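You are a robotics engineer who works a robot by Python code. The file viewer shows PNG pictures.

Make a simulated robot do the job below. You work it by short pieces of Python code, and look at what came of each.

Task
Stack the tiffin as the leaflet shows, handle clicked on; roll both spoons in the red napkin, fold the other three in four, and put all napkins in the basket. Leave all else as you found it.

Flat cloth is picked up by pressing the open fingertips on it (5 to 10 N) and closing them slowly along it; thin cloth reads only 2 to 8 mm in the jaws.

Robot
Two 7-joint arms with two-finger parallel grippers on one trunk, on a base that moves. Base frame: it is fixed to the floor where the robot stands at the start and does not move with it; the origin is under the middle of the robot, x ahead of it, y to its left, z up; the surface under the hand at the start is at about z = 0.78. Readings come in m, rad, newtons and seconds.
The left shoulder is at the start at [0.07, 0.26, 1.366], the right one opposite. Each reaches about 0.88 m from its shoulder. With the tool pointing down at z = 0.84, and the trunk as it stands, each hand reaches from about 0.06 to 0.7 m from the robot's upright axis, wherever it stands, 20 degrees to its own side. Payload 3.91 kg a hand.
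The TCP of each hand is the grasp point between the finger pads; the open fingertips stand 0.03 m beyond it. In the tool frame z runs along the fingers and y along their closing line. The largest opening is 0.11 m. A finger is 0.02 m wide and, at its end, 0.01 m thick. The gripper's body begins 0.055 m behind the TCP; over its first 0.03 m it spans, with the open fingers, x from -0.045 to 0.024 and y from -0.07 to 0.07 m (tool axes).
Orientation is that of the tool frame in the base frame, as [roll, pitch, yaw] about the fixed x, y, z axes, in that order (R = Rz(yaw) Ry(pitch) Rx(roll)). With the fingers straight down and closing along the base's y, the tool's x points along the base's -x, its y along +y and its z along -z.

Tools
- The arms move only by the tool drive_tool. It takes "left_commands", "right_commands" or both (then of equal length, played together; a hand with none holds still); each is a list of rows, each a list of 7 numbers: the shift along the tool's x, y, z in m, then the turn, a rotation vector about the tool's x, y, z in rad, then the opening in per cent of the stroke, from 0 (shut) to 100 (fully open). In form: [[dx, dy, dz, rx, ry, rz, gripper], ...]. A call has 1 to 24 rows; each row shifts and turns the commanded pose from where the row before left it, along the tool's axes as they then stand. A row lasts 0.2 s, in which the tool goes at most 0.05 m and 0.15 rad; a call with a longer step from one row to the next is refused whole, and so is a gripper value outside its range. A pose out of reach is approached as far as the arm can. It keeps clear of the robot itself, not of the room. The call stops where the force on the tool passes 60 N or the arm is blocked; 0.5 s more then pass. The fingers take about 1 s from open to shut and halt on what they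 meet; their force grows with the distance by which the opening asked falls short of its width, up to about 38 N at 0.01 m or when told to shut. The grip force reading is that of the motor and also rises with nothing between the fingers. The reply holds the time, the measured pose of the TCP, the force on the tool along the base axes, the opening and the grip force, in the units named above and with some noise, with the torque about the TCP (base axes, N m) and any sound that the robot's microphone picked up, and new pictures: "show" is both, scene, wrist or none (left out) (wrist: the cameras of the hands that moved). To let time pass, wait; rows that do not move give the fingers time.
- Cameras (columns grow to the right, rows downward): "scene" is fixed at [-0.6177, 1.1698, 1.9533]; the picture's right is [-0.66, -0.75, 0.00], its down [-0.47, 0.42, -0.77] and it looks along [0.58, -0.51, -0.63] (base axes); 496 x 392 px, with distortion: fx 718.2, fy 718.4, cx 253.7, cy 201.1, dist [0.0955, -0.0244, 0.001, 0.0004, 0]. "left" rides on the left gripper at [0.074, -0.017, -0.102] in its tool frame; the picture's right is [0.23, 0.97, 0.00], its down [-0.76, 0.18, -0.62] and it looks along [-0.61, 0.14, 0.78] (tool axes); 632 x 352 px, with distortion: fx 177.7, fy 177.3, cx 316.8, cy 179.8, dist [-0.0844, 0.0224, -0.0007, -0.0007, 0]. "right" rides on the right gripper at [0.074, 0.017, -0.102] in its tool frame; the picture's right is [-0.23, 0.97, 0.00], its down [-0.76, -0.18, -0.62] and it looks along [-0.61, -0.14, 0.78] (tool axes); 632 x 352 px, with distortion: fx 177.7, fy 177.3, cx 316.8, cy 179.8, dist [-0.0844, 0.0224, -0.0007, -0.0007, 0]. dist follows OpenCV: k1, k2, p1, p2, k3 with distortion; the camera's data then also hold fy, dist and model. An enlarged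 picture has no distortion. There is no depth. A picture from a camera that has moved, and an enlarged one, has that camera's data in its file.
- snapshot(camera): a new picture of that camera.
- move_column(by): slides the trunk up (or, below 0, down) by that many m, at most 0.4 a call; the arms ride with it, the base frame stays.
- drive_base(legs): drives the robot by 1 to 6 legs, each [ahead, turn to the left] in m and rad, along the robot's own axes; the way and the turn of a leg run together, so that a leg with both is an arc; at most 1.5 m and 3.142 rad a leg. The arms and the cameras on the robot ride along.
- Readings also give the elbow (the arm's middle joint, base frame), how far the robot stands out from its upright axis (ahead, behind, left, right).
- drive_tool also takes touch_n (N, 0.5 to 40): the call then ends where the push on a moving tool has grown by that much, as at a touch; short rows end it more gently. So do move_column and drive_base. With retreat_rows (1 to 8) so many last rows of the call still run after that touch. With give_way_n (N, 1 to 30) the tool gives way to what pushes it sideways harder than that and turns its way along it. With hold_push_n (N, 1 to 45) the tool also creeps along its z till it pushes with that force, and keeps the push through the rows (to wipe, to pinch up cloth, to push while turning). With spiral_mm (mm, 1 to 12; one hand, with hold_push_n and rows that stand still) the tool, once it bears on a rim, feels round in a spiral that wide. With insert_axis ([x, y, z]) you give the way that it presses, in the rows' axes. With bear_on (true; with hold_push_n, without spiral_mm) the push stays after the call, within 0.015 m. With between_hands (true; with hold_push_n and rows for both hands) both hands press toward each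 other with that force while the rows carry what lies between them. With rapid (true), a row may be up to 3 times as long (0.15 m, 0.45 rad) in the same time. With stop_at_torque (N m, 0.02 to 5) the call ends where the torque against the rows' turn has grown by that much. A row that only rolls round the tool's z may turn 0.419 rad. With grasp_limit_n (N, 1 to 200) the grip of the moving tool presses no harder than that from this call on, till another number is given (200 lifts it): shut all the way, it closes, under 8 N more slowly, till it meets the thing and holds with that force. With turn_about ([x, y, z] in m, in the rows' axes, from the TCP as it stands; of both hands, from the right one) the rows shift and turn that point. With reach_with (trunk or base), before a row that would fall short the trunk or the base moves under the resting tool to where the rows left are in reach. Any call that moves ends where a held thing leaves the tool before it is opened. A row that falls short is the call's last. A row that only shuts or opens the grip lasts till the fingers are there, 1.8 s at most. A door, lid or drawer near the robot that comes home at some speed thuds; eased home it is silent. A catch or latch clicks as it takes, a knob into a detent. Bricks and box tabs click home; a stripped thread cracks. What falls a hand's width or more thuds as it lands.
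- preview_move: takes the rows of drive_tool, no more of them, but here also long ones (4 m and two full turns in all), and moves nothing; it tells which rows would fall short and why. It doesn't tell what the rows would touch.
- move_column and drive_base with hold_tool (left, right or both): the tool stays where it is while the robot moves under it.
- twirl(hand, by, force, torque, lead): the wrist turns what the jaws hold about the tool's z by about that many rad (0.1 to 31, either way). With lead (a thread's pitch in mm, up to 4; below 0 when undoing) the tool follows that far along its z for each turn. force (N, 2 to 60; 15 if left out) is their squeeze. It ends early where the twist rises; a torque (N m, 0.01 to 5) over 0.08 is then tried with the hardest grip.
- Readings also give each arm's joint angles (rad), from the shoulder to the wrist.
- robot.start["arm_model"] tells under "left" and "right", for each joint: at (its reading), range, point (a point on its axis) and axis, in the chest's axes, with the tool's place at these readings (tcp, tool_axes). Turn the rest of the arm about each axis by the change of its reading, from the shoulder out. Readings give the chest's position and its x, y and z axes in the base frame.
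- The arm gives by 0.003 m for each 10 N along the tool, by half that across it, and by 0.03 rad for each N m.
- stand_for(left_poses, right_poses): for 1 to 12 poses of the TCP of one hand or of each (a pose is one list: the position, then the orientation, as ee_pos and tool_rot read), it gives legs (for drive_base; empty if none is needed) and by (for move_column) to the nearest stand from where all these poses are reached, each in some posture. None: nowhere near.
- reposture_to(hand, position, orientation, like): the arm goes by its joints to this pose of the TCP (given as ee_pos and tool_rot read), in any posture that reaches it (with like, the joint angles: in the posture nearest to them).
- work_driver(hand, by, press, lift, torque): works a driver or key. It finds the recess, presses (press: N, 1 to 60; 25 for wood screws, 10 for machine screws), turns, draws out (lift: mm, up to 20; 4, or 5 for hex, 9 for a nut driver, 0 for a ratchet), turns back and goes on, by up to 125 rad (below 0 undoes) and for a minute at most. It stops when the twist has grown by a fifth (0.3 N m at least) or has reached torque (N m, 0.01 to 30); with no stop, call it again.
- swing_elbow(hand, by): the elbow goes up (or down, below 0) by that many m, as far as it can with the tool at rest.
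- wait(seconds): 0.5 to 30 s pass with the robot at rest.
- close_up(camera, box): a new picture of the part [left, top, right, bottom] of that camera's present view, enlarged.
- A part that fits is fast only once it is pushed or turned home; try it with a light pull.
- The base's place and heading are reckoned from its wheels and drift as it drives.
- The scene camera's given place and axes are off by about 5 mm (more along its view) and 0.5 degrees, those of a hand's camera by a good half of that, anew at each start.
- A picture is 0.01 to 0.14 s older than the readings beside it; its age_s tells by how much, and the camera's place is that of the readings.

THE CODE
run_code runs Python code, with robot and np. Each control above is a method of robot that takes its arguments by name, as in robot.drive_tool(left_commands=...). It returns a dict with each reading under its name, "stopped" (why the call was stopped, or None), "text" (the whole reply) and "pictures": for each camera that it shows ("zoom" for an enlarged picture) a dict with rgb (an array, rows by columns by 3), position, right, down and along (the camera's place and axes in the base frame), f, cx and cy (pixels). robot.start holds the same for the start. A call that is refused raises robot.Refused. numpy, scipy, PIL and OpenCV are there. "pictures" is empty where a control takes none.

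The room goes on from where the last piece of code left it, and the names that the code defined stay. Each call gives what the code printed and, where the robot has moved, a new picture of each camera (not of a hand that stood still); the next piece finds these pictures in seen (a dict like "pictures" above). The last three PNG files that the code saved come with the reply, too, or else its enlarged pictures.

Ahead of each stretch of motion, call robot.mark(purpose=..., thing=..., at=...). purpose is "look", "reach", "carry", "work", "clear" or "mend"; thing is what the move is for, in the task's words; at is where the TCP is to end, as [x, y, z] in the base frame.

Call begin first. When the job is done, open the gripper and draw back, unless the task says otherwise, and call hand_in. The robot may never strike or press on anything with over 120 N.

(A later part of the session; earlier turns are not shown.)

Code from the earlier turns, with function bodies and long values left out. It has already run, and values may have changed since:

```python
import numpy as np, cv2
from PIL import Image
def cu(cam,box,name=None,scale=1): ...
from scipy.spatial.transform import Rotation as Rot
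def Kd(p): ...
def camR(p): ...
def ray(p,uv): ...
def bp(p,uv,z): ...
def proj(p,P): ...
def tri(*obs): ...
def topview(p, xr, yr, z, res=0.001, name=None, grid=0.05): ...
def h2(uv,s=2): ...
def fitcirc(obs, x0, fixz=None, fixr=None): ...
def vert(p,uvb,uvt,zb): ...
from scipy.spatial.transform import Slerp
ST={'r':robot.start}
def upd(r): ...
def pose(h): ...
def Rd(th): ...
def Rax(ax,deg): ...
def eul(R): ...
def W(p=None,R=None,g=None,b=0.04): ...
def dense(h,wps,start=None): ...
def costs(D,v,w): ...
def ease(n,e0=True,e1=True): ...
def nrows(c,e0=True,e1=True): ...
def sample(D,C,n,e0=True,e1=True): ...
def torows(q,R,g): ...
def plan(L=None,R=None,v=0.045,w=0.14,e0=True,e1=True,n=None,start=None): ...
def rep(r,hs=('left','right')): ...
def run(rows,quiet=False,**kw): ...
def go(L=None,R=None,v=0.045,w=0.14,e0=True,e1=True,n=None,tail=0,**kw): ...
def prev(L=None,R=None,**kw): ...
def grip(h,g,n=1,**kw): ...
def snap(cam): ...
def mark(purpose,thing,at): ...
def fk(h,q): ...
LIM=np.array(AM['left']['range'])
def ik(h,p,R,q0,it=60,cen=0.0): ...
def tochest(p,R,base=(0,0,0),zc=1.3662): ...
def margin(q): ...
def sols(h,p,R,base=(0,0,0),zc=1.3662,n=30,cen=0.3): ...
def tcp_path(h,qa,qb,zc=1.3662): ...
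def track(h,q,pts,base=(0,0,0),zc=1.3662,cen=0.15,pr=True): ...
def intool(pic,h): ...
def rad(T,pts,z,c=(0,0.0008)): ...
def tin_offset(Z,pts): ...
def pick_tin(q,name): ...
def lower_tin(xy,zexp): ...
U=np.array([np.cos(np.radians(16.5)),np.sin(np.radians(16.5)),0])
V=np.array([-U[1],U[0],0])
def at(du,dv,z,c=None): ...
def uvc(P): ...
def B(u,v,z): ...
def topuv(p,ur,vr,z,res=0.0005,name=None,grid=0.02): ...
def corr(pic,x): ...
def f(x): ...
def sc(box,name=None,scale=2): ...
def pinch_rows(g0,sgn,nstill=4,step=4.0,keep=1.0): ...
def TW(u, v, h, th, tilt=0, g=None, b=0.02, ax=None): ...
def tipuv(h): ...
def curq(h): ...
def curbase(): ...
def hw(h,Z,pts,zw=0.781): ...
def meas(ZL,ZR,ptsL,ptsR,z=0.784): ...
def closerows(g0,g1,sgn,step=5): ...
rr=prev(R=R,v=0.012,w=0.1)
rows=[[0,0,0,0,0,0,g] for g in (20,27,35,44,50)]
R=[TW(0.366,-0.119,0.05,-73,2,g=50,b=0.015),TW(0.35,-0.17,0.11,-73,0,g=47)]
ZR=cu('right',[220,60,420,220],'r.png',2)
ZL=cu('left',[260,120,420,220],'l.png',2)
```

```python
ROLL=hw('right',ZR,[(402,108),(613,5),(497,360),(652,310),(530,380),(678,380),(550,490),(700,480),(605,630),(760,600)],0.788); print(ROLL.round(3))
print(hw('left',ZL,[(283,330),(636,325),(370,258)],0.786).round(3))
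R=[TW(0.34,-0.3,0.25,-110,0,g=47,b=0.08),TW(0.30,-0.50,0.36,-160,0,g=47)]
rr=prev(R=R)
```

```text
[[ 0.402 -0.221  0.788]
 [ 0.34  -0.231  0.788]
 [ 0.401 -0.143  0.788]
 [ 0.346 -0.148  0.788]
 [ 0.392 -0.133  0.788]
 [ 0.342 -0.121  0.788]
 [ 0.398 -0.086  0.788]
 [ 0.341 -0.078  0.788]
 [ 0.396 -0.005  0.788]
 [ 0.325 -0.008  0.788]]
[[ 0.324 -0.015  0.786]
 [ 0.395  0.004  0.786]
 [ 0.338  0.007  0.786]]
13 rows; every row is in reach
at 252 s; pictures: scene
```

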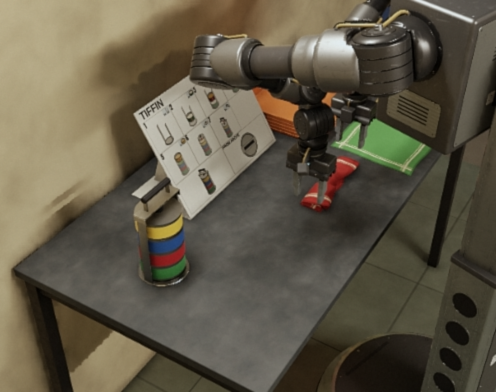

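```python
mark('look','other three napkins and basket',R[-1]['p'])
r=go(R=R)
PR0=snap('right')
Image.fromarray(PR0['rgb']).resize((1264,704),Image.LANCZOS).save('r.png')
a=topuv(PR0,(0.1,0.95),(-1.0,-0.15),0.781,0.001,'tr.png',0.05)
Z=sc([240,20,460,195],'s.png')
```

```text
t 254.9 stopped: None
  right [ 0.4299 -0.3929  1.1717] th -159.8 zax [-0.001 -0.004 -1.   ] F [-0.2, -0.2, -0.5] M [0.02, -0.01, -0.01] w 0.0526 gf 0.2 q [2.204, 0.976, -2.211, 2.133, -1.312, 0.234, 2.293] el [0.269, -0.559, 1.488]
  TEXT: right joints allow a turn about the tool's z of: [0.698, -5.236]
at 255 s; pictures: scene, right, r.png, tr.png, s.png
```

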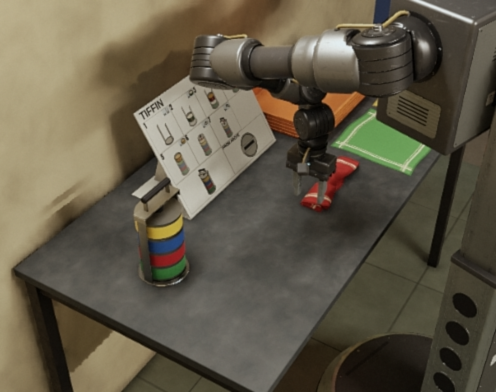

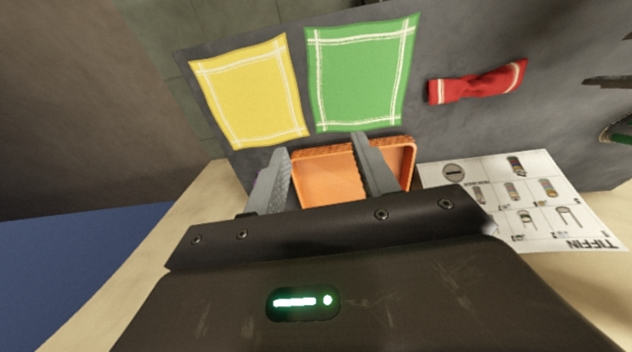

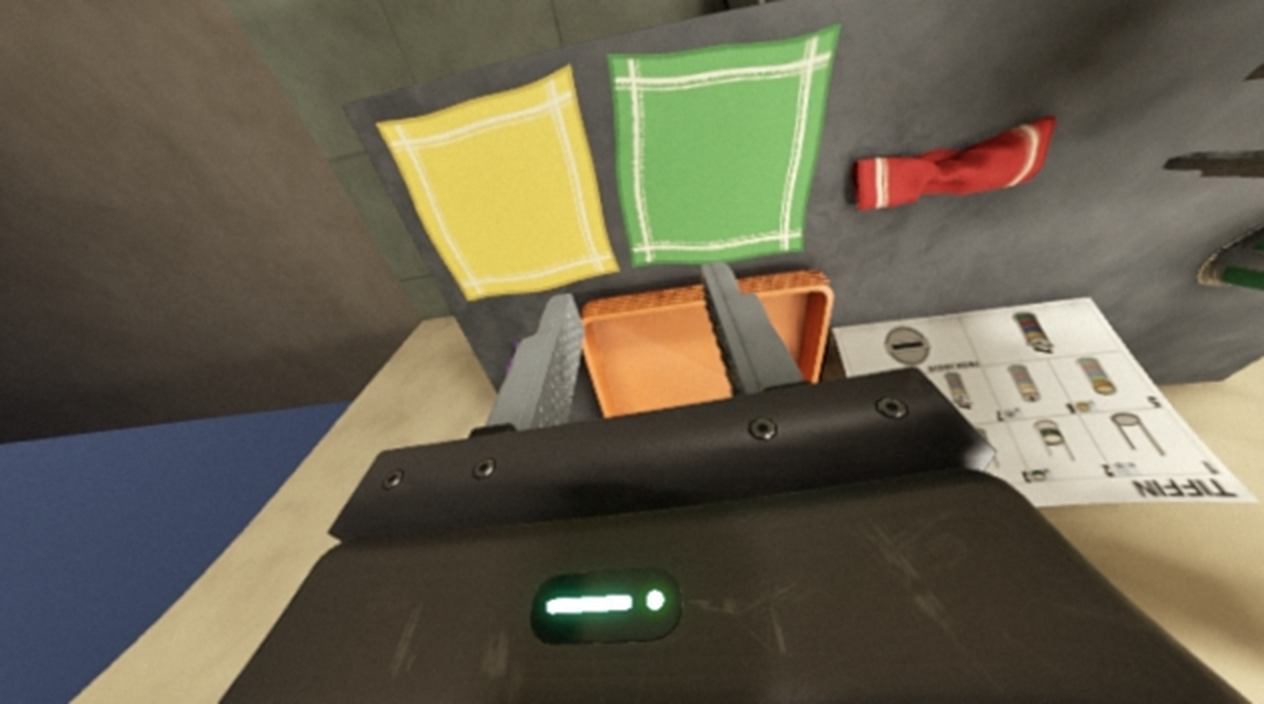

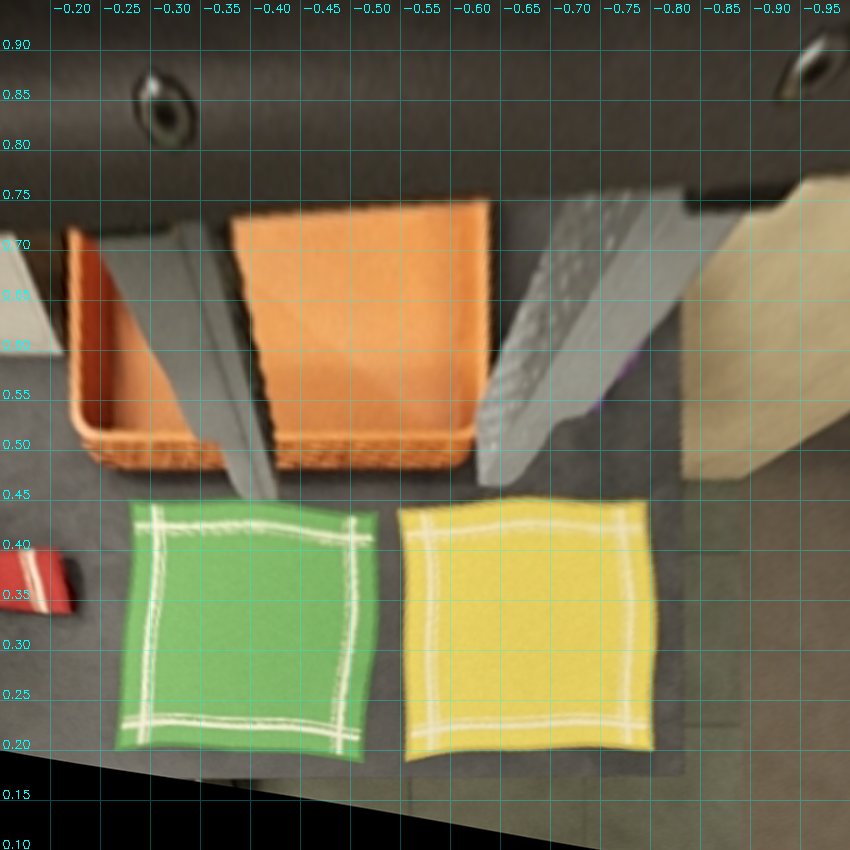

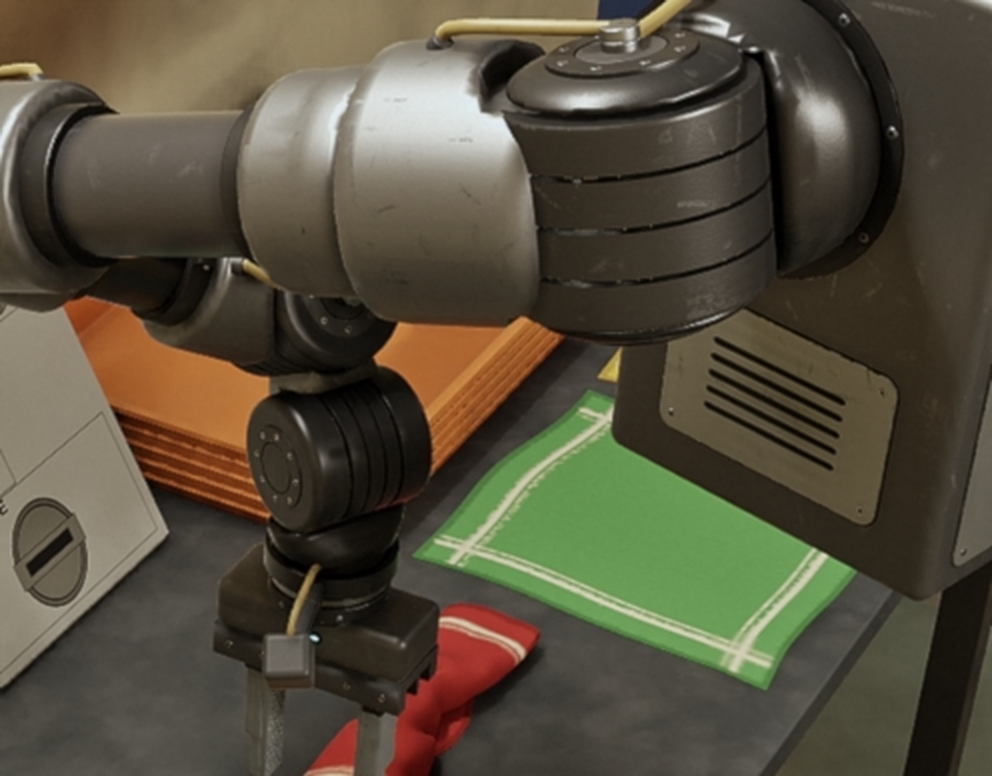

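```python
r=grip('right',10,n=1,quiet=True)
ZP=cu('right',[215,125,335,225],'r.png',2)
PR1=cu('right',[160,0,440,220])
a=topuv(PR1,(0.15,0.85),(-0.9,-0.2),0.781,0.0007,'tr.png',0.05)
```

```text
at 256 s; pictures: scene, right, r.png, tr.png
```

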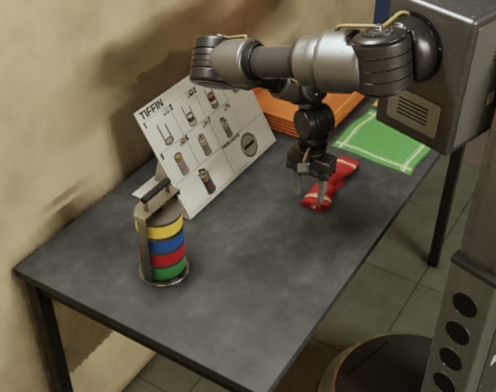

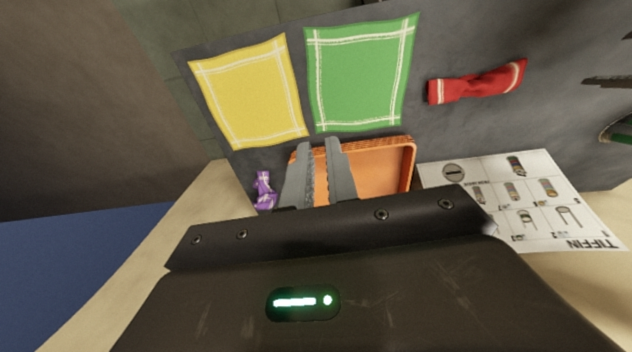

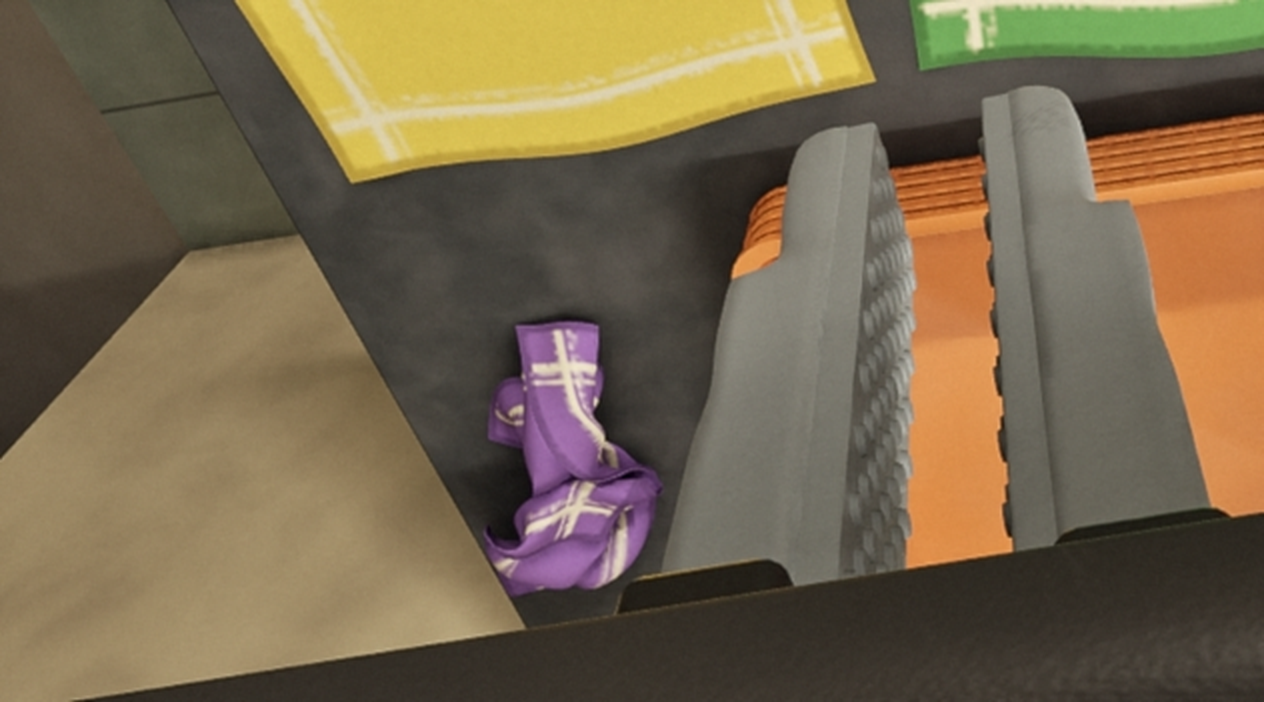

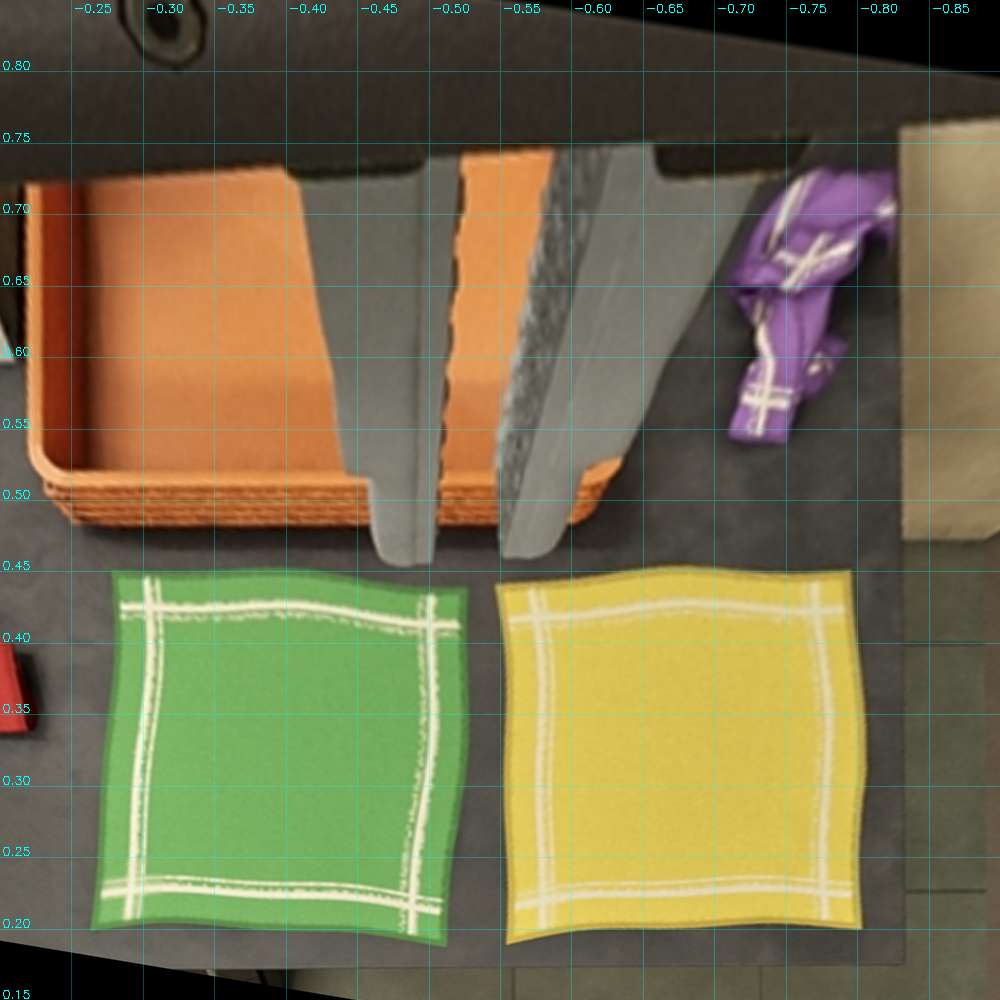

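```python
Zg=cu('right',[290,0,440,145],'l.png',2); Zy=cu('right',[170,20,330,165],'r.png',2)
Z=sc([300,130,496,392],'s.png')
print(robot.start.keys()); print(LIM)
```

```text
dict_keys(['stopped', 'text', 'clock', 'left_ee_pos', 'left_tool_rot', 'left_force', 'left_moment', 'left_gripper_width', 'left_gripper_force', 'left_joint angles', 'left_elbow', 'right_ee_pos', 'right_tool_rot', 'right_force', 'right_moment', 'right_gripper_width', 'right_gripper_force', 'right_joint angles', 'right_elbow', 'trunk travel left (down, up)', 'robot x, y, heading', 'stands out', 'chest position', 'chest axes', 'pictures', 'arm_model'])
[[-1.1519  2.9671]
 [-0.4014  2.5656]
 [-2.5656  2.5656]
 [ 0.0349  2.5133]
 [-1.4661  1.4661]
 [-2.0071  2.0071]
 [-3.002   3.002 ]]
at 256 s; pictures: l.png, r.png, s.png
```

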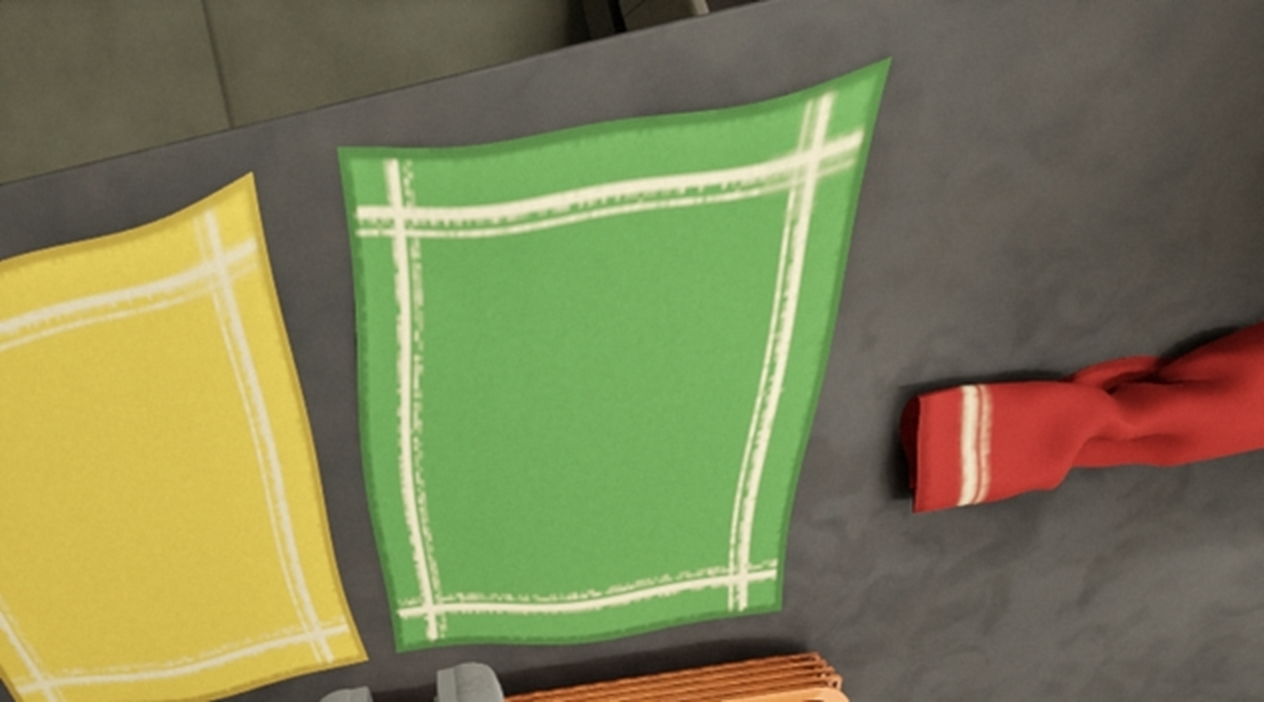

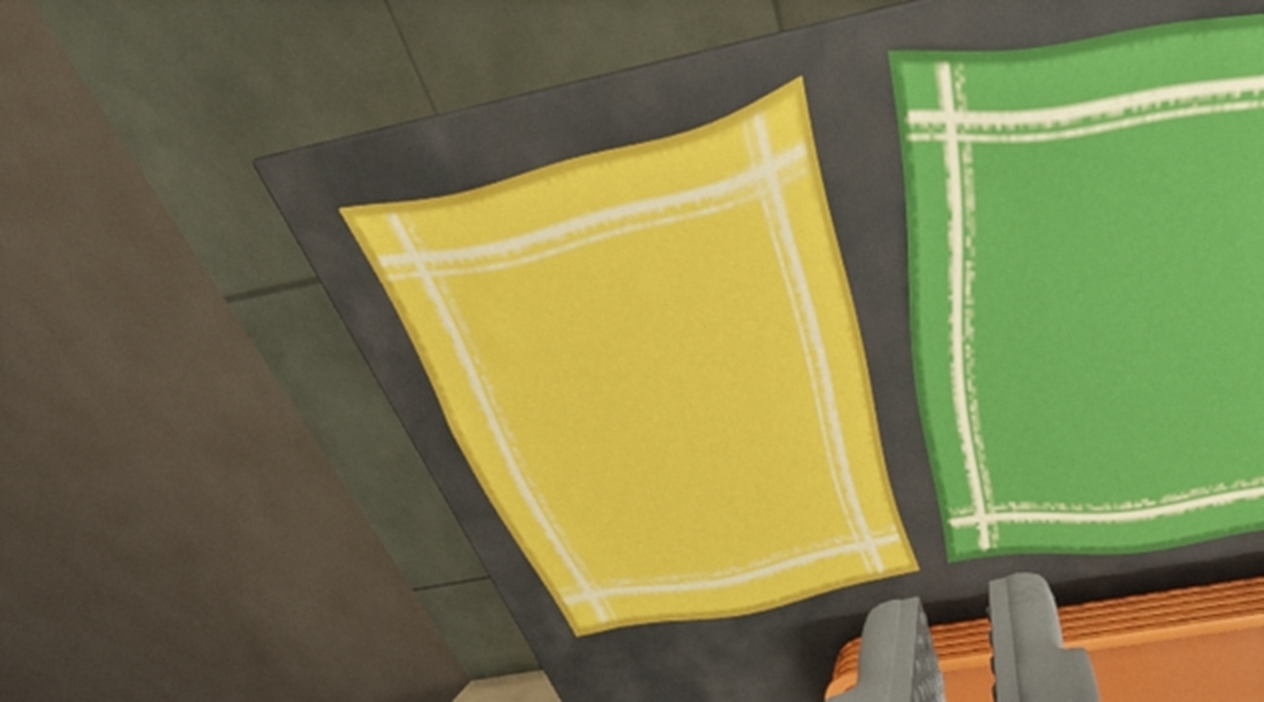

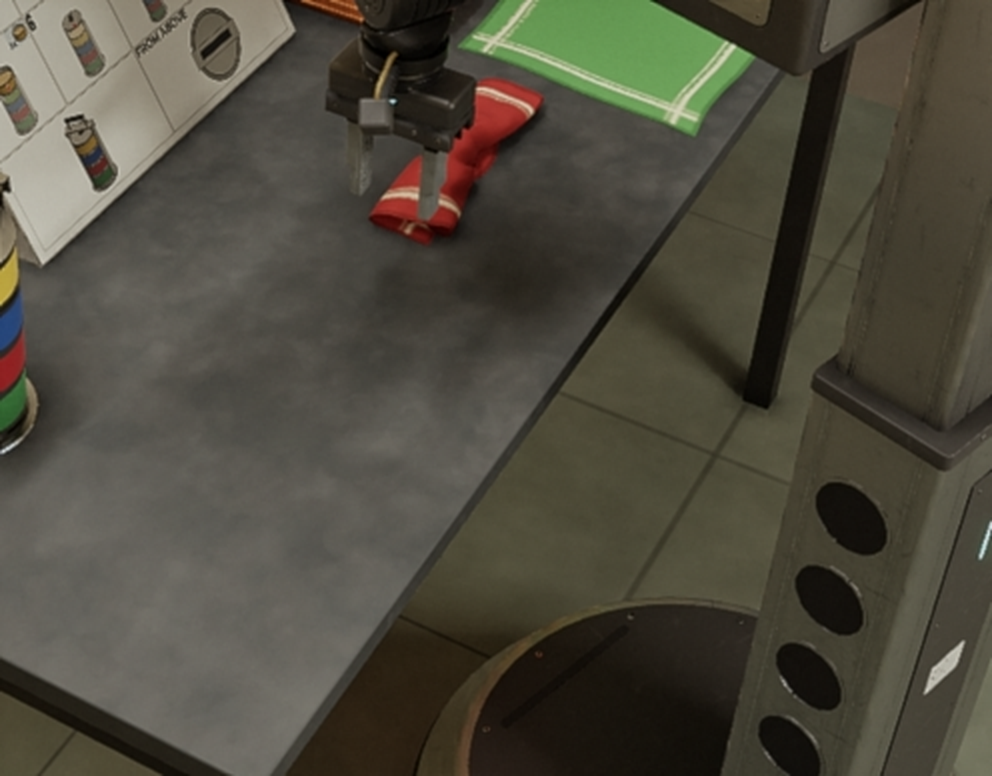

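```python
GC=hw('right',Zg,[(891,57),(338,147),(397,652),(781,610)],0.781); YC=hw('right',Zy,[(803,76),(339,208),(577,636),(919,569)],0.781)
print('green NL NR FR FL',GC.round(4)); print('yellow',YC.round(4)); print('table corner',hw('right',Zy,[(253,161)],0.78).round(4))
print('leg',uvc(bp(Z,h2([(743,400),(768,408),(778,395)]),0.0)).round(3))
for zz in (0.2,0.25,0.3,0.35):
    P=bp(Z,h2([(468,770),(490,690),(540,640),(600,610),(660,603),(750,615)]),zz); print(zz,np.hypot(P[:,0],P[:,1]).round(3))
print(ST['r']['trunk travel left (down, up)'], ST['r']['stands out'])
def TP(u,v,h,th,tilt=0,ax=None):
    w=TW(u,v,h,th,tilt,ax=ax); return (w['p'],w['R'])
def stand(u,v,hd): p=B(u,v,0); return (p[0],p[1],np.radians(16.5+hd))
import itertools,time
def seqs(uc,vc,vb,order,thR=-163.5):
    if order==1:
        L=[TP(uc+.113,vc,0,16.5),TP(uc+.113,vc-.06,.135,16.5),TP(uc+.113,vc+.06,0.01,16.5,-15,U),TP(uc,vc+.06,0.05,106.5),TP(uc,vc+.06,0,106.5),TP(.50,vb+.06,.2,106.5),TP(.63,vb+.06,.01,106.5,-15)]
        R=[TP(uc-.113,vc,0,thR),TP(uc-.113,vc-.06,.135,thR),TP(uc-.113,vc+.06,0.01,thR,-15,U),TP(uc,vc-.06,0.05,-73.5),TP(uc,vc-.06,0,-73.5),TP(.50,vb-.06,.2,-73.5),TP(.63,vb-.06,.01,-73.5,-15)]
    else:
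        L=[TP(uc,vc+.113,0,106.5),TP(uc-.06,vc+.113,.135,106.5),TP(uc+.06,vc+.113,0.01,106.5,-15),TP(uc+.06,vc,0.05,16.5),TP(uc+.06,vc,0,16.5),TP(.50,vb+.06,.2,106.5),TP(.63,vb+.06,.01,106.5,-15)]
        R=[TP(uc,vc-.113,0,-73.5),TP(uc-.06,vc-.113,.135,-73.5),TP(uc+.06,vc-.113,0.01,-73.5,-15),TP(uc-.06,vc,0.05,-163.5),TP(uc-.06,vc,0,-163.5),TP(.50,vb-.06,.2,-73.5),TP(.63,vb-.06,.01,-73.5,-15)]
    return L,R
q0={'left':np.array([1.2,0.1,-2.1,1.7,-1.05,-0.4,1.9]),'right':np.array([1.2,0.1,-2.05,1.7,-1.1,-0.4,1.3])}
def score(h,pts,base,zc):
    q=q0[h].copy(); ms=[]
    for p,R in pts:
        q,e,_=ik(h,*tochest(p,R,base,zc),q,it=30,cen=0.15); ms.append(margin(q).min() if e<2e-3 else -e*10)
    return np.array(ms)
t0=time.time()
for order,thR in ((1,-163.5),(1,16.5),(2,0)):
  for u0,v0,hd,zc in [(0.03,-0.48,0,1.366),(0.0,-0.45,-15,1.366),(0.0,-0.48,0,1.30),(0.0,-0.40,-20,1.32),(0.0,-0.48,-10,1.32)]:
    b=stand(u0,v0,hd); out=[]
    for uc,vc,vb in ((0.322,-0.395,-0.335),(0.322,-0.677,-0.54)):
        L,R=seqs(uc,vc,vb,order,thR); out+= [score('left',L,b,zc).min(),score('right',R,b,zc).min()]
    print(order,thR,(u0,v0,hd,zc),np.round(out,2))
print(time.time()-t0)
```

```text
green NL NR FR FL [[ 0.2009 -0.2671  0.781 ]
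 [ 0.1896 -0.5153  0.781 ]
 [ 0.4405 -0.5298  0.781 ]
 [ 0.452  -0.2814  0.781 ]]
yellow [[ 0.1916 -0.557   0.781 ]
 [ 0.2018 -0.8057  0.781 ]
 [ 0.4529 -0.7978  0.781 ]
 [ 0.4423 -0.55    0.781 ]]
table corner [[ 0.1774 -0.8364  0.78  ]]
leg [[ 0.232 -0.792  0.   ]
 [ 0.198 -0.796  0.   ]
 [ 0.196 -0.826  0.   ]]
0.2 [0.228 0.246 0.258 0.271 0.274 0.275]
0.25 [0.229 0.23  0.229 0.233 0.231 0.23 ]
0.3 [0.235 0.219 0.205 0.197 0.189 0.184]
0.35 [0.248 0.217 0.187 0.166 0.149 0.138]
[-0.876, 0.064] [0.5, 0.28, 0.42, 0.64]
1 -163.5 (0.03, -0.48, 0, 1.366) [-1.92 -0.99 -2.78 -7.38]
1 -163.5 (0.0, -0.45, -15, 1.366) [ 0.05 -2.42 -2.16 -2.63]
1 -163.5 (0.0, -0.48, 0, 1.3) [-1.78 -3.54 -2.8  -7.24]
1 -163.5 (0.0, -0.4, -20, 1.32) [ 0.22 -2.98 -1.48 -2.55]
1 -163.5 (0.0, -0.48, -10, 1.32) [ 0.05 -2.7  -2.12 -2.69]
1 16.5 (0.03, -0.48, 0, 1.366) [-1.92 -2.22 -2.78 -2.38]
1 16.5 (0.0, -0.45, -15, 1.366) [ 0.05 -2.9  -2.16 -2.63]
1 16.5 (0.0, -0.48, 0, 1.3) [-1.78 -2.08 -2.8  -2.26]
1 16.5 (0.0, -0.4, -20, 1.32) [ 0.22 -2.86 -1.48 -2.55]
1 16.5 (0.0, -0.48, -10, 1.32) [ 0.05 -2.6  -2.12 -2.69]
2 0 (0.03, -0.48, 0, 1.366) [-1.92 -2.22 -1.19 -2.38]
2 0 (0.0, -0.45, -15, 1.366) [-0.32 -2.9  -2.17 -2.63]
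2 0 (0.0, -0.48, 0, 1.3) [-1.78 -2.09 -2.17 -2.26]
2 0 (0.0, -0.4, -20, 1.32) [-0.97 -2.86 -1.48 -2.55]
2 0 (0.0, -0.48, -10, 1.32) [-0.9  -2.6  -2.12 -2.71]
3.1991443634033203
at 256 s; pictures: none, as the robot has not moved
```

```python
from scipy.optimize import least_squares
MID=LIM.mean(1); HALF=(LIM[:,1]-LIM[:,0])/2
def ik2(h,p,R,q,it=25,lam=0.02):
    # damped Gauss-Newton with a soft wall near the joint ends
    q=np.array(q,float)
    for k in range(it):
        t,Rt,pts,ax=fk(h,q)
        e=np.r_[p-t,0.3*Rot.from_matrix(R@Rt.T).as_rotvec()]
        J=np.r_[np.cross(ax,t-pts).T,0.3*ax.T]
        lo=np.maximum(0,0.45-(q-LIM[:,0])); hi=np.maximum(0,0.45-(LIM[:,1]-q))
        pen=lo-hi; act=((lo>0)|(hi>0))*1.0
        wgt=np.where(margin(q)<0.02,0.5,lam*0.3)
        A=np.r_[J,np.diag(act*wgt),0.004*np.eye(7)]; bb=np.r_[e,np.where(margin(q)<0.02,np.sign(pen)*(0.02-margin(q)),pen)*wgt,np.zeros(7)]
        dq=np.linalg.lstsq(A,bb,rcond=None)[0]; m=np.abs(dq).max()
        if m>0.3: dq*=0.3/m
        q=np.clip(q+dq,LIM[:,0],LIM[:,1])
        if m<2e-3: break
    t,Rt,pts,ax=fk(h,q)
    return q,np.linalg.norm(np.r_[p-t,0.3*Rot.from_matrix(R@Rt.T).as_rotvec()]),pts
def follow(h,pts,base,zc,q=None,pr=False):
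    q=(q0[h] if q is None else q).copy(); t,Rt,_,_=fk(h,q); ms=[]
    for p,R in pts:
        pc,Rc=tochest(p,R,base,zc); t,Rt,_,_=fk(h,q)
        n=int(max(np.linalg.norm(pc-t)/0.08,Rot.from_matrix(Rc@Rt.T).magnitude()/0.35))+1
        sl=Slerp([0,1],Rot.from_matrix([Rt,Rc]))
        for s in np.linspace(0,1,n+1)[1:]:
            q,e,P=ik2(h,t*(1-s)+pc*s,sl(s).as_matrix(),q,it=6 if s<1 else 20)
        ms.append(margin(q).min() if e<3e-3 else -e*10)
        if pr: print(h,uvc(p)[0].round(3),q.round(2),'e %.4f'%e,'el',P[3].round(2))
    return np.array(ms),q
t0=time.time()
for order,thR in ((1,-163.5),(1,16.5),(2,0)):
  for u0,v0,hd,zc in [(0.03,-0.48,0,1.366),(0.0,-0.45,-15,1.366),(0.0,-0.40,-20,1.32),(0.0,-0.48,-10,1.32)]:
    b=stand(u0,v0,hd); out=[]
    for uc,vc,vb in ((0.322,-0.395,-0.335),(0.322,-0.677,-0.54)):
        L,R=seqs(uc,vc,vb,order,thR); out+= [follow('left',L,b,zc)[0],follow('right',R,b,zc)[0]]
    print(order,thR,(u0,v0,hd,zc)); 
    for o in out: print('    ',np.round(o,2))
print(time.time()-t0)
```

```text
1 -163.5 (0.03, -0.48, 0, 1.366)
     [ 0.45  0.37  0.45  0.38  0.44  0.42 -0.47]
     [-0.3  -1.34  0.05  0.14  0.3  -0.2  -0.96]
     [-0.42 -0.95  0.11  0.14  0.13 -0.56 -0.53]
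     [-0.06 -0.41 -0.84  0.38  0.45  0.44 -0.6 ]
1 -163.5 (0.0, -0.45, -15, 1.366)
     [0.45 0.43 0.45 0.38 0.45 0.39 0.06]
     [-0.08 -0.99 -0.03  0.18  0.24 -0.57 -2.27]
     [ 0.02 -0.68  0.32  0.21  0.2  -0.67 -0.27]
     [ 0.16 -0.17 -0.51  0.45  0.45  0.34 -1.07]
1 -163.5 (0.0, -0.4, -20, 1.32)
     [0.45 0.44 0.45 0.26 0.38 0.35 0.4 ]
     [-0.36 -1.07 -0.91  0.12  0.15 -0.26 -1.81]
     [-0.03 -1.4   0.24  0.08  0.09  0.44 -0.4 ]
     [ 0.17  0.02 -0.56  0.45  0.46  0.34 -1.06]
1 -163.5 (0.0, -0.48, -10, 1.32)
     [0.45 0.44 0.45 0.26 0.41 0.37 0.06]
     [-0.43 -1.35 -1.1   0.07  0.09 -0.24 -1.59]
     [ 0.02 -0.31  0.43  0.1   0.11  0.44 -0.57]
     [-0.21 -0.47 -0.93  0.42  0.45  0.39 -0.79]
1 16.5 (0.03, -0.48, 0, 1.366)
     [ 0.45  0.37  0.45  0.38  0.44  0.42 -0.47]
     [ 0.02 -0.05  0.03  0.14  0.3  -0.2  -0.96]
     [-0.42 -0.95  0.11  0.14  0.13 -0.56 -0.53]
     [ 0.37 -0.29  0.1   0.38  0.45  0.44 -0.6 ]
1 16.5 (0.0, -0.45, -15, 1.366)
     [0.45 0.43 0.45 0.38 0.45 0.39 0.06]
     [ 0.02  0.02 -0.03  0.18  0.24 -0.56 -1.85]
     [ 0.02 -0.68  0.32  0.21  0.2  -0.67 -0.27]
     [ 0.42  0.09  0.13  0.46  0.45  0.34 -1.07]
1 16.5 (0.0, -0.4, -20, 1.32)
     [0.45 0.44 0.45 0.26 0.38 0.35 0.4 ]
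     [ 0.02  0.02 -0.9   0.12  0.15 -0.26 -1.81]
     [-0.03 -1.4   0.24  0.08  0.09  0.44 -0.4 ]
     [ 0.4   0.07  0.16  0.45  0.46  0.34 -1.06]
1 16.5 (0.0, -0.48, -10, 1.32)
     [0.45 0.44 0.45 0.26 0.41 0.37 0.06]
     [-0.11 -0.12 -1.11  0.07  0.09 -0.24 -1.59]
     [ 0.02 -0.31  0.43  0.1   0.11  0.44 -0.57]
     [ 0.33 -0.2   0.13  0.42  0.45  0.39 -0.79]
2 0 (0.03, -0.48, 0, 1.366)
     [ 0.45  0.02  0.46  0.42  0.45  0.42 -0.47]
     [ 0.36  0.14  0.37 -0.55 -0.18  0.11 -1.08]
     [ 0.11  0.02  0.07 -0.49 -0.32 -0.59 -0.52]
     [ 0.45  0.02  0.47 -0.26  0.02  0.44 -0.6 ]
2 0 (0.0, -0.45, -15, 1.366)
     [ 0.45 -0.15  0.48  0.43  0.45  0.39  0.06]
     [ 0.25  0.13  0.09 -0.21  0.02 -0.33 -2.22]
     [ 0.26  0.09  0.31  0.02  0.05 -0.81 -0.28]
     [ 0.45  0.26  0.42  0.03  0.26  0.34 -1.07]
2 0 (0.0, -0.4, -20, 1.32)
     [ 0.34 -0.44  0.45  0.41  0.44  0.35  0.4 ]
     [ 0.27  0.19  0.14 -0.4  -0.13 -0.26 -1.81]
     [ 0.2   0.07  0.31  0.02 -0.09 -0.87  0.26]
     [ 0.45  0.28  0.38  0.1   0.27  0.34 -1.06]
2 0 (0.0, -0.48, -10, 1.32)
     [ 0.37 -0.4   0.46  0.41  0.44  0.37  0.06]
     [ 0.22  0.09  0.16 -0.53 -0.22 -0.24 -1.59]
     [ 0.23  0.08  0.3   0.02  0.02  0.44 -0.57]
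     [ 0.45  0.06  0.41 -0.31 -0.06  0.39 -0.79]
2.6170406341552734
at 256 s; pictures: none, as the robot has not moved
```

```python
def rmap(h,th,hh,zc,tilt=0,xs=np.arange(0.65,0.09,-0.05),ys=np.arange(0.35,-0.36,-0.05)):
    print(h,'th',th,'h',hh,'zc',zc,'tilt',tilt); print('     '+' '.join('%4.0f'%(y*100) for y in ys))
    R=Rax([0,-1,0],tilt)@Rd(th)
    for x in xs:
        row=[]
        for y in ys:
            p=np.array([x,y,0.78+hh])-0.03*R[:,2]
            m,_=follow(h,[(p,R)],(0,0,0),zc); row.append(m[0])
        print('%.2f '%x+' '.join('%4.0f'%(m*100) if m>0 else '   .' for m in row))
t0=time.time()
for zc in (1.366,1.25):
    rmap('right',-90,0,zc); rmap('right',-90,0.2,zc)
print(time.time()-t0)
```

```text
right th -90 h 0 zc 1.366 tilt 0
       35   30   25   20   15   10    5    0   -5  -10  -15  -20  -25  -30  -35
0.65    .    .    .    .    .    .    .    .    .    .    .    .    .    .    .
0.60    .    .    .    .    .    .    .    .    .   20   36   46   47   45   45
0.55    .    .    .    .    .    .    .    6   28   42   52   54   51   51   47
0.50    .    .    .    .    .    2    7   25   39   48   52   53   49   50   45
0.45    .    .    .    .    .    2   17   31   43   48   50   51   51   47   45
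0.40    .    .    .    .    2    7   21   33   45   45   50   48   48   45   45
0.35    .    .    .    .    4    9   21   32   44   45   46   48   45   45   45
0.30    .    .    .    .    2    8   18   30   40   42   45   45   45   45   45
0.25    .    .    .    .    2    5   15   26   35   37   40   45   45   45   45
0.20    .    .    .    2    .    2   10   21   27   31   34   40   39   39   41
0.15    .    .    .    2    .    2    5   15   18   21   25   33   33   33   36
0.10    .    .    .    2   18    .    2    8    8    8   12   19   30   30   33
right th -90 h 0.2 zc 1.366 tilt 0
       35   30   25   20   15   10    5    0   -5  -10  -15  -20  -25  -30  -35
0.65    .    .    .    .    .    .    .    2   17   33   38   38   38   38   37
0.60    .    .    .    .    .    .    2   19   33   41   41   41   41   40   40
0.55    .    .    .    .    .    .   14   28   40   43   43   42   42   41   40
0.50    .    .    .    .    .    5   19   32   44   44   43   42   41   40   39
0.45    .    .    .    .    .    8   21   33   44   44   43   42   40   39   38
0.40    .    .    .    .    .    7   19   31   43   43   38   34   32   33   36
0.35    .    .    .    .    .    4   16   27   38   29   22   17   15   15   19
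0.30    .    .    .    .    .    2   10   20   25   15    7    2    .    2    4
0.25    .    .    .    .    .    .    2   10   14    2    .    .    .    .    .
0.20    .    .    .    .    .    .    .    2    2    .    .    .    .    .    .
0.15    .    .    .    .    .    .    .    .    .    .    .    .    .    .    .
0.10    .    .    .    .    .    .    .    .    .    .    .    .    .    .    .
right th -90 h 0 zc 1.25 tilt 0
       35   30   25   20   15   10    5    0   -5  -10  -15  -20  -25  -30  -35
0.65    .    .    .    .    .    .    .    .    .   22   38   42   43   43   43
0.60    .    .    .    .    .    .    .   11   28   42   45   45   46   45   45
0.55    .    .    .    .    .    .    9   25   38   45   45   45   46   46   45
0.50    .    .    .    .    .    2   17   30   42   45   45   45   46   45   45
0.45    .    .    .    .    .    6   20   32   44   44   44   45   45   45   45
0.40    .    .    .    .    .    7   19   31   43   43   43   43   43   45   45
0.35    .    .    .    .    .    5   16   27   40   40   40   36   34   35   38
0.30    .    .    .    .    .    2   11   22   33   34   27   22   20   21   25
0.25    .    .    .    .    .    2    4   14   24   23   15   10    8    9   13
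0.20    .    .    .    .    .    .    2    3   12   14    5    2    .    .    3
0.15    .    .    .    .    .    .    .    .    2    2    .    .    .    .    .
0.10    .    .    .    .    .    .    .    .    .    .    .    .    .    .    .
right th -90 h 0.2 zc 1.25 tilt 0
       35   30   25   20   15   10    5    0   -5  -10  -15  -20  -25  -30  -35
0.65    .    .    .    .    .    .    .    6   23   33   34   33   32   30   28
0.60    .    .    .    .    .    .    6   22   35   39   38   37   35   33   31
0.55    .    .    .    .    .    2   16   29   42   42   41   39   37   34   31
0.50    .    .    .    .    .    7   21   34   45   45   43   40   38   34   31
0.45    .    .    .    .    .   10   23   35   45   45   43   39   37   34   29
0.40    .    .    .    .    .   10   23   35   42   32   25   20   18   19   22
0.35    .    .    .    .    .    8   20   31   26   15    7    2    2    2    4
0.30    .    .    .    .    .    4   14   24   11    2    .    .    .    .    .
0.25    .    .    .    .    .    .    6   13    .    .    .    .    .    .    .
0.20    .    .    .    .    .    .    .    3    .    .    .    .    .    .    .
0.15    .    .    .    .    .    .    .    .    .    .    .    .    .    .    .
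0.10    .    .    .    .    .    .    .    .    .    .    .    .    .    .    .
7.530322313308716
at 256 s; pictures: none, as the robot has not moved
```

```python
def pairW(c,al,half,h,lean=0,g=None,b=0.02):
    # c=(u,v); al: pair angle (0: left hand at +v); lean>0: wrists lean toward direction (cos al, sin al)
    a=np.radians(al); n=np.array([-np.sin(a),np.cos(a)]); c=np.array(c,float)
    ax=n[0]*U+n[1]*V
    l=c+half*n; r_=c-half*n
    return (TW(l[0],l[1],h,106.5+al,lean,g,b,ax=ax),TW(r_[0],r_[1],h,-73.5+al,lean,g,b,ax=ax))
def dirv(al): return np.array([np.cos(np.radians(al)),np.sin(np.radians(al))])
def evalpairs(ps,b,zc,q=None,pr=False):
    o=[]
    for i,h in enumerate(('left','right')):
        m,qq=follow(h,[(p[i]['p'],p[i]['R']) for p in ps],b,zc,None if q is None else q[h],pr); o.append(m)
    return np.round(np.array(o),2)
w=pairW((0.3,-0.4),0,0.1,0.0,15); print(w[0]['R'][:,2]@U, w[1]['R'][:,2]@U)
def foldseq(c,a1,a2,sg,c2=None):
    c=np.array(c); c2=c if c2 is None else np.array(c2); d=sg*dirv(a2)
    a3=a2+90 if a2<0 else a2-90
    return [pairW(c,a1,.113,0),pairW(c,a1,.113,.12),pairW(c2-0.07*d,a2,.113,.12),pairW(c2+0.055*d,a2,.113,.012,15*sg),pairW(c2,a3,.06,.05),pairW(c2,a3,.06,0),pairW(c2+[0.05,0],a3/2,.06,.19)]
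for S in [(-0.04,-0.46),(-0.07,-0.46)]:
  for hd,a2,sg in [(8,-55,1),(8,-55,-1),(8,55,1),(8,55,-1),(8,-35,1),(8,-35,-1)]:
    print('green',S,hd,a2,sg); print(evalpairs(foldseq((0.321,-0.398),-3,a2,sg),stand(*S,hd),1.366))
  for hd,a1,sg in [(-30,2,1),(-30,2,-1),(-30,-88,1),(-30,-88,-1)]:
    print('yellow',S,hd,a1,sg); print(evalpairs(foldseq((0.322,-0.678),a1,a1,sg),stand(*S,hd),1.366))
for u0 in (0.08,0.11):
  for vb,hd in ((-0.335,12),(-0.4375,2),(-0.54,-9)):
    print('basket',u0,vb); print(evalpairs([pairW((0.50,vb),0,.06,.19),pairW((0.51,vb),0,.06,.125),pairW((0.63,vb),0,.06,.018,15)],stand(u0,-0.46,hd),1.366))
```

```text
-0.25881904510252074 -0.25881904510252074
green (-0.04, -0.46) 8 -55 1
[[ 0.45  0.42  0.44 -0.61  0.41  0.44  0.44]
 [ 0.45  0.4  -0.53  0.59  0.42  0.43  0.45]]
green (-0.04, -0.46) 8 -55 -1
[[ 0.45  0.42  0.3   0.45  0.41  0.44  0.44]
 [ 0.45  0.4  -0.16 -0.31  0.42  0.43  0.45]]
green (-0.04, -0.46) 8 55 1
[[ 0.45  0.42 -0.21  0.46  0.45  0.44  0.45]
 [ 0.45  0.4   0.43 -0.05  0.36  0.39  0.42]]
green (-0.04, -0.46) 8 55 -1
[[ 0.45  0.42  0.33 -0.13  0.45  0.44  0.45]
 [ 0.45  0.4   0.34  0.45  0.36  0.39  0.42]]
green (-0.04, -0.46) 8 -35 1
[[ 0.45  0.42  0.42  0.14  0.37  0.43  0.44]
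 [ 0.45  0.4  -0.12  0.45  0.39  0.4   0.45]]
green (-0.04, -0.46) 8 -35 -1
[[ 0.45  0.42  0.42  0.45  0.37  0.43  0.44]
 [ 0.45  0.4   0.39 -0.05  0.39  0.4   0.45]]
yellow (-0.04, -0.46) -30 2 1
[[ 0.46  0.41  0.34  0.46  0.37  0.35  0.44]
 [ 0.45  0.45  0.43 -0.13 -1.36 -1.15  0.42]]
yellow (-0.04, -0.46) -30 2 -1
[[0.46 0.41 0.43 0.16 0.37 0.35 0.44]
 [0.45 0.45 0.43 0.45 0.34 0.42 0.42]]
yellow (-0.04, -0.46) -30 -88 1
[[ 0.37  0.42  0.45 -0.41  0.42  0.43  0.44]
 [ 0.39  0.02 -0.15  0.53  0.45  0.44  0.4 ]]
yellow (-0.04, -0.46) -30 -88 -1
[[0.37 0.42 0.22 0.46 0.42 0.43 0.44]
 [0.39 0.02 0.23 0.02 0.45 0.44 0.4 ]]
green (-0.07, -0.46) 8 -55 1
[[ 0.45  0.43  0.45 -0.27  0.43  0.45  0.45]
 [ 0.46  0.42 -0.38  0.59  0.43  0.44  0.45]]
green (-0.07, -0.46) 8 -55 -1
[[ 0.45  0.43  0.27  0.45  0.43  0.45  0.45]
 [ 0.46  0.42  0.02 -0.19  0.43  0.44  0.45]]
green (-0.07, -0.46) 8 55 1
[[ 0.45  0.43 -0.06  0.45  0.44  0.44  0.45]
 [ 0.46  0.42  0.44 -0.14  0.39  0.41  0.44]]
green (-0.07, -0.46) 8 55 -1
[[0.45 0.43 0.4  0.02 0.44 0.44 0.45]
 [0.46 0.42 0.33 0.45 0.39 0.41 0.44]]
green (-0.07, -0.46) 8 -35 1
[[ 0.45  0.43  0.43 -0.04  0.41  0.44  0.45]
 [ 0.46  0.42  0.02  0.45  0.4   0.4   0.45]]
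green (-0.07, -0.46) 8 -35 -1
[[0.45 0.43 0.39 0.45 0.41 0.44 0.45]
 [0.46 0.42 0.41 0.05 0.4  0.4  0.45]]
yellow (-0.07, -0.46) -30 2 1
[[ 0.47  0.42  0.39  0.45  0.38  0.36  0.44]
 [ 0.45  0.45  0.44 -0.42  0.02  0.39  0.39]]
yellow (-0.07, -0.46) -30 2 -1
[[0.47 0.42 0.44 0.22 0.38 0.36 0.44]
 [0.45 0.45 0.36 0.45 0.39 0.39 0.39]]
yellow (-0.07, -0.46) -30 -88 1
[[ 0.35  0.43  0.45 -0.59 -1.16 -0.98 -1.37]
 [ 0.44  0.1   0.02  0.53  0.41  0.4   0.35]]
yellow (-0.07, -0.46) -30 -88 -1
[[0.35 0.43 0.21 0.45 0.45 0.45 0.44]
 [0.44 0.1  0.29 0.09 0.41 0.4  0.35]]
basket 0.08 -0.335
[[ 0.44  0.44 -0.56]
 [ 0.38  0.38 -0.2 ]]
basket 0.08 -0.4375
[[ 0.44  0.44 -0.3 ]
 [ 0.44  0.44 -0.25]]
basket 0.08 -0.54
[[ 0.43  0.43 -0.09]
 [ 0.44  0.44 -0.49]]
basket 0.11 -0.335
[[ 0.44  0.44 -0.24]
 [ 0.35  0.36  0.15]]
basket 0.11 -0.4375
[[0.44 0.43 0.14]
 [0.42 0.43 0.14]]
basket 0.11 -0.54
[[ 0.4   0.41  0.21]
 [ 0.44  0.43 -0.17]]
at 256 s; pictures: none, as the robot has not moved
```

```python
S0=stand(-0.06,-0.46,8); print(S0)
def torob(w,base):
    # waypoint given for a future stand -> the same pose relative to the present stand
    cb,zc=curbase(); Rf=Rax([0,0,1],np.degrees(base[2])); Rc=Rax([0,0,1],np.degrees(cb[2]))
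    p=Rc@Rf.T@(w['p']-np.array([base[0],base[1],0]))+np.array([cb[0],cb[1],0])
    return W(p,Rc@Rf.T@w['R'],w['g'],w['b'])
wl,wr=pairW((0.321,-0.398),-3,0.113,0.12,g=47)
L=[torob(wl,S0)]; R=[torob(wr,S0)]
print(L[0]['p'],R[0]['p'])
rr=prev(L=L,R=R)
if 'fall short' not in rr['text']:
    mark('reach','green napkin',wl['p'])
    r=go(L=L,R=R)
    print(r['stands out'],r['robot x, y, heading'])
```

```text
(np.float64(0.07311787447171285), np.float64(-0.45809799872160417), np.float64(0.4276056667386107))
[0.4077 0.1192 0.93  ] [ 0.3646 -0.1027  0.93  ]
11 rows; every row is in reach
t 258.5 stopped: None
  left [0.4079 0.1191 0.9304] th 78.9 zax [-0.003  0.004 -1.   ] F [-0.3, 0.3, 0.3] M [-0.04, -0.05, 0.0] w 0.0515 gf 0.0 q [1.45, 0.237, -2.079, 1.897, -1.096, -0.276, 1.431] el [0.44, 0.323, 1.307]
  right [ 0.3649 -0.1022  0.9299] th -101.1 zax [ 0.001 -0.003 -1.   ] F [0.0, -0.4, -0.1] M [0.04, 0.0, -0.01] w 0.0504 gf 0.0 q [1.487, 0.134, -2.185, 2.014, -1.028, -0.332, 2.007] el [0.446, -0.286, 1.317]
  TEXT: left joints allow a turn about the tool's z of: [4.538, -1.571] | right joints allow a turn about the tool's z of: [1.047, -5.061]
[0.52, 0.28, 0.39, 0.36] [-0.0002, 0.002, -0.003]
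at 259 s; pictures: scene, right, left
```

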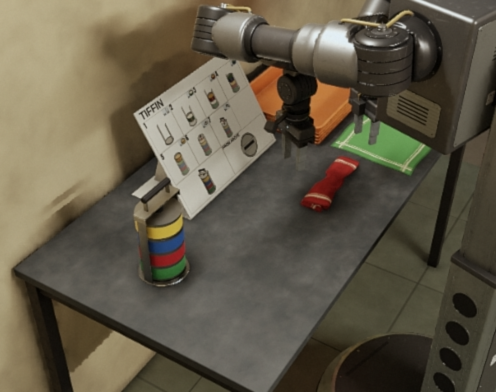

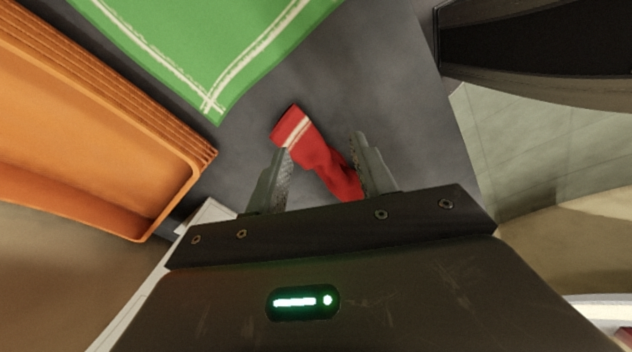

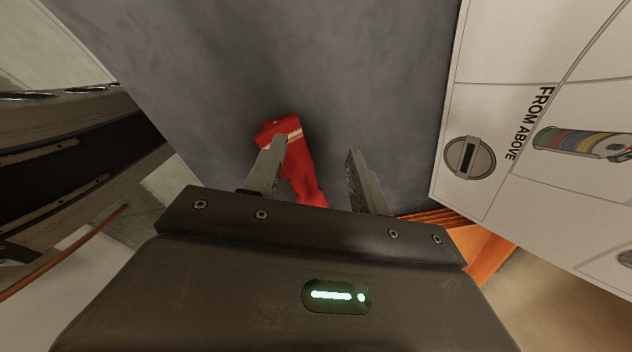

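```python
Zb=cu('right',[0,100,260,260],'r.png',2); Zroll=sc([290,140,380,220],'s.png')
PB=(Zb,pose('right'))
cb,_=curbase(); d=np.array(S0[:2])-np.array(cb[:2]); a=np.arctan2(d[1],d[0])
legs=[[0,float(a-cb[2])],[float(np.hypot(*d)),0],[0,float(S0[2]-a)]]; print(legs)
mark('reach','green napkin',wl['p'])
r=upd(robot.drive_base(legs=legs)); rep(r); print(r['robot x, y, heading'])
print(tipuv('left'),tipuv('right'))
```

```text
[[0, -1.4132258744008641], [0.4640468709891336, 0], [0, 1.840831541139475]]
t 269.3 stopped: None
  left [ 0.3661 -0.1715  0.9305] th 105.3 zax [-0.003  0.003 -1.   ] F [-0.2, 0.1, 0.1] M [-0.01, -0.03, 0.0] w 0.0515 gf 0.1 q [1.449, 0.239, -2.077, 1.899, -1.096, -0.278, 1.431] el [0.304, 0.025, 1.306]
  right [ 0.4263 -0.3901  0.9298] th -74.4 zax [ 0.003  0.001 -1.   ] F [0.0, -0.1, -0.3] M [-0.01, 0.0, -0.01] w 0.0504 gf 0.1 q [1.487, 0.138, -2.183, 2.016, -1.028, -0.335, 1.998] el [0.58, -0.519, 1.317]
[0.0533, -0.4588, 0.462]
[ 0.3023 -0.2683  0.1205] [ 0.2981 -0.4951  0.1198]
at 269 s; pictures: scene, right, left, r.png, s.png
```

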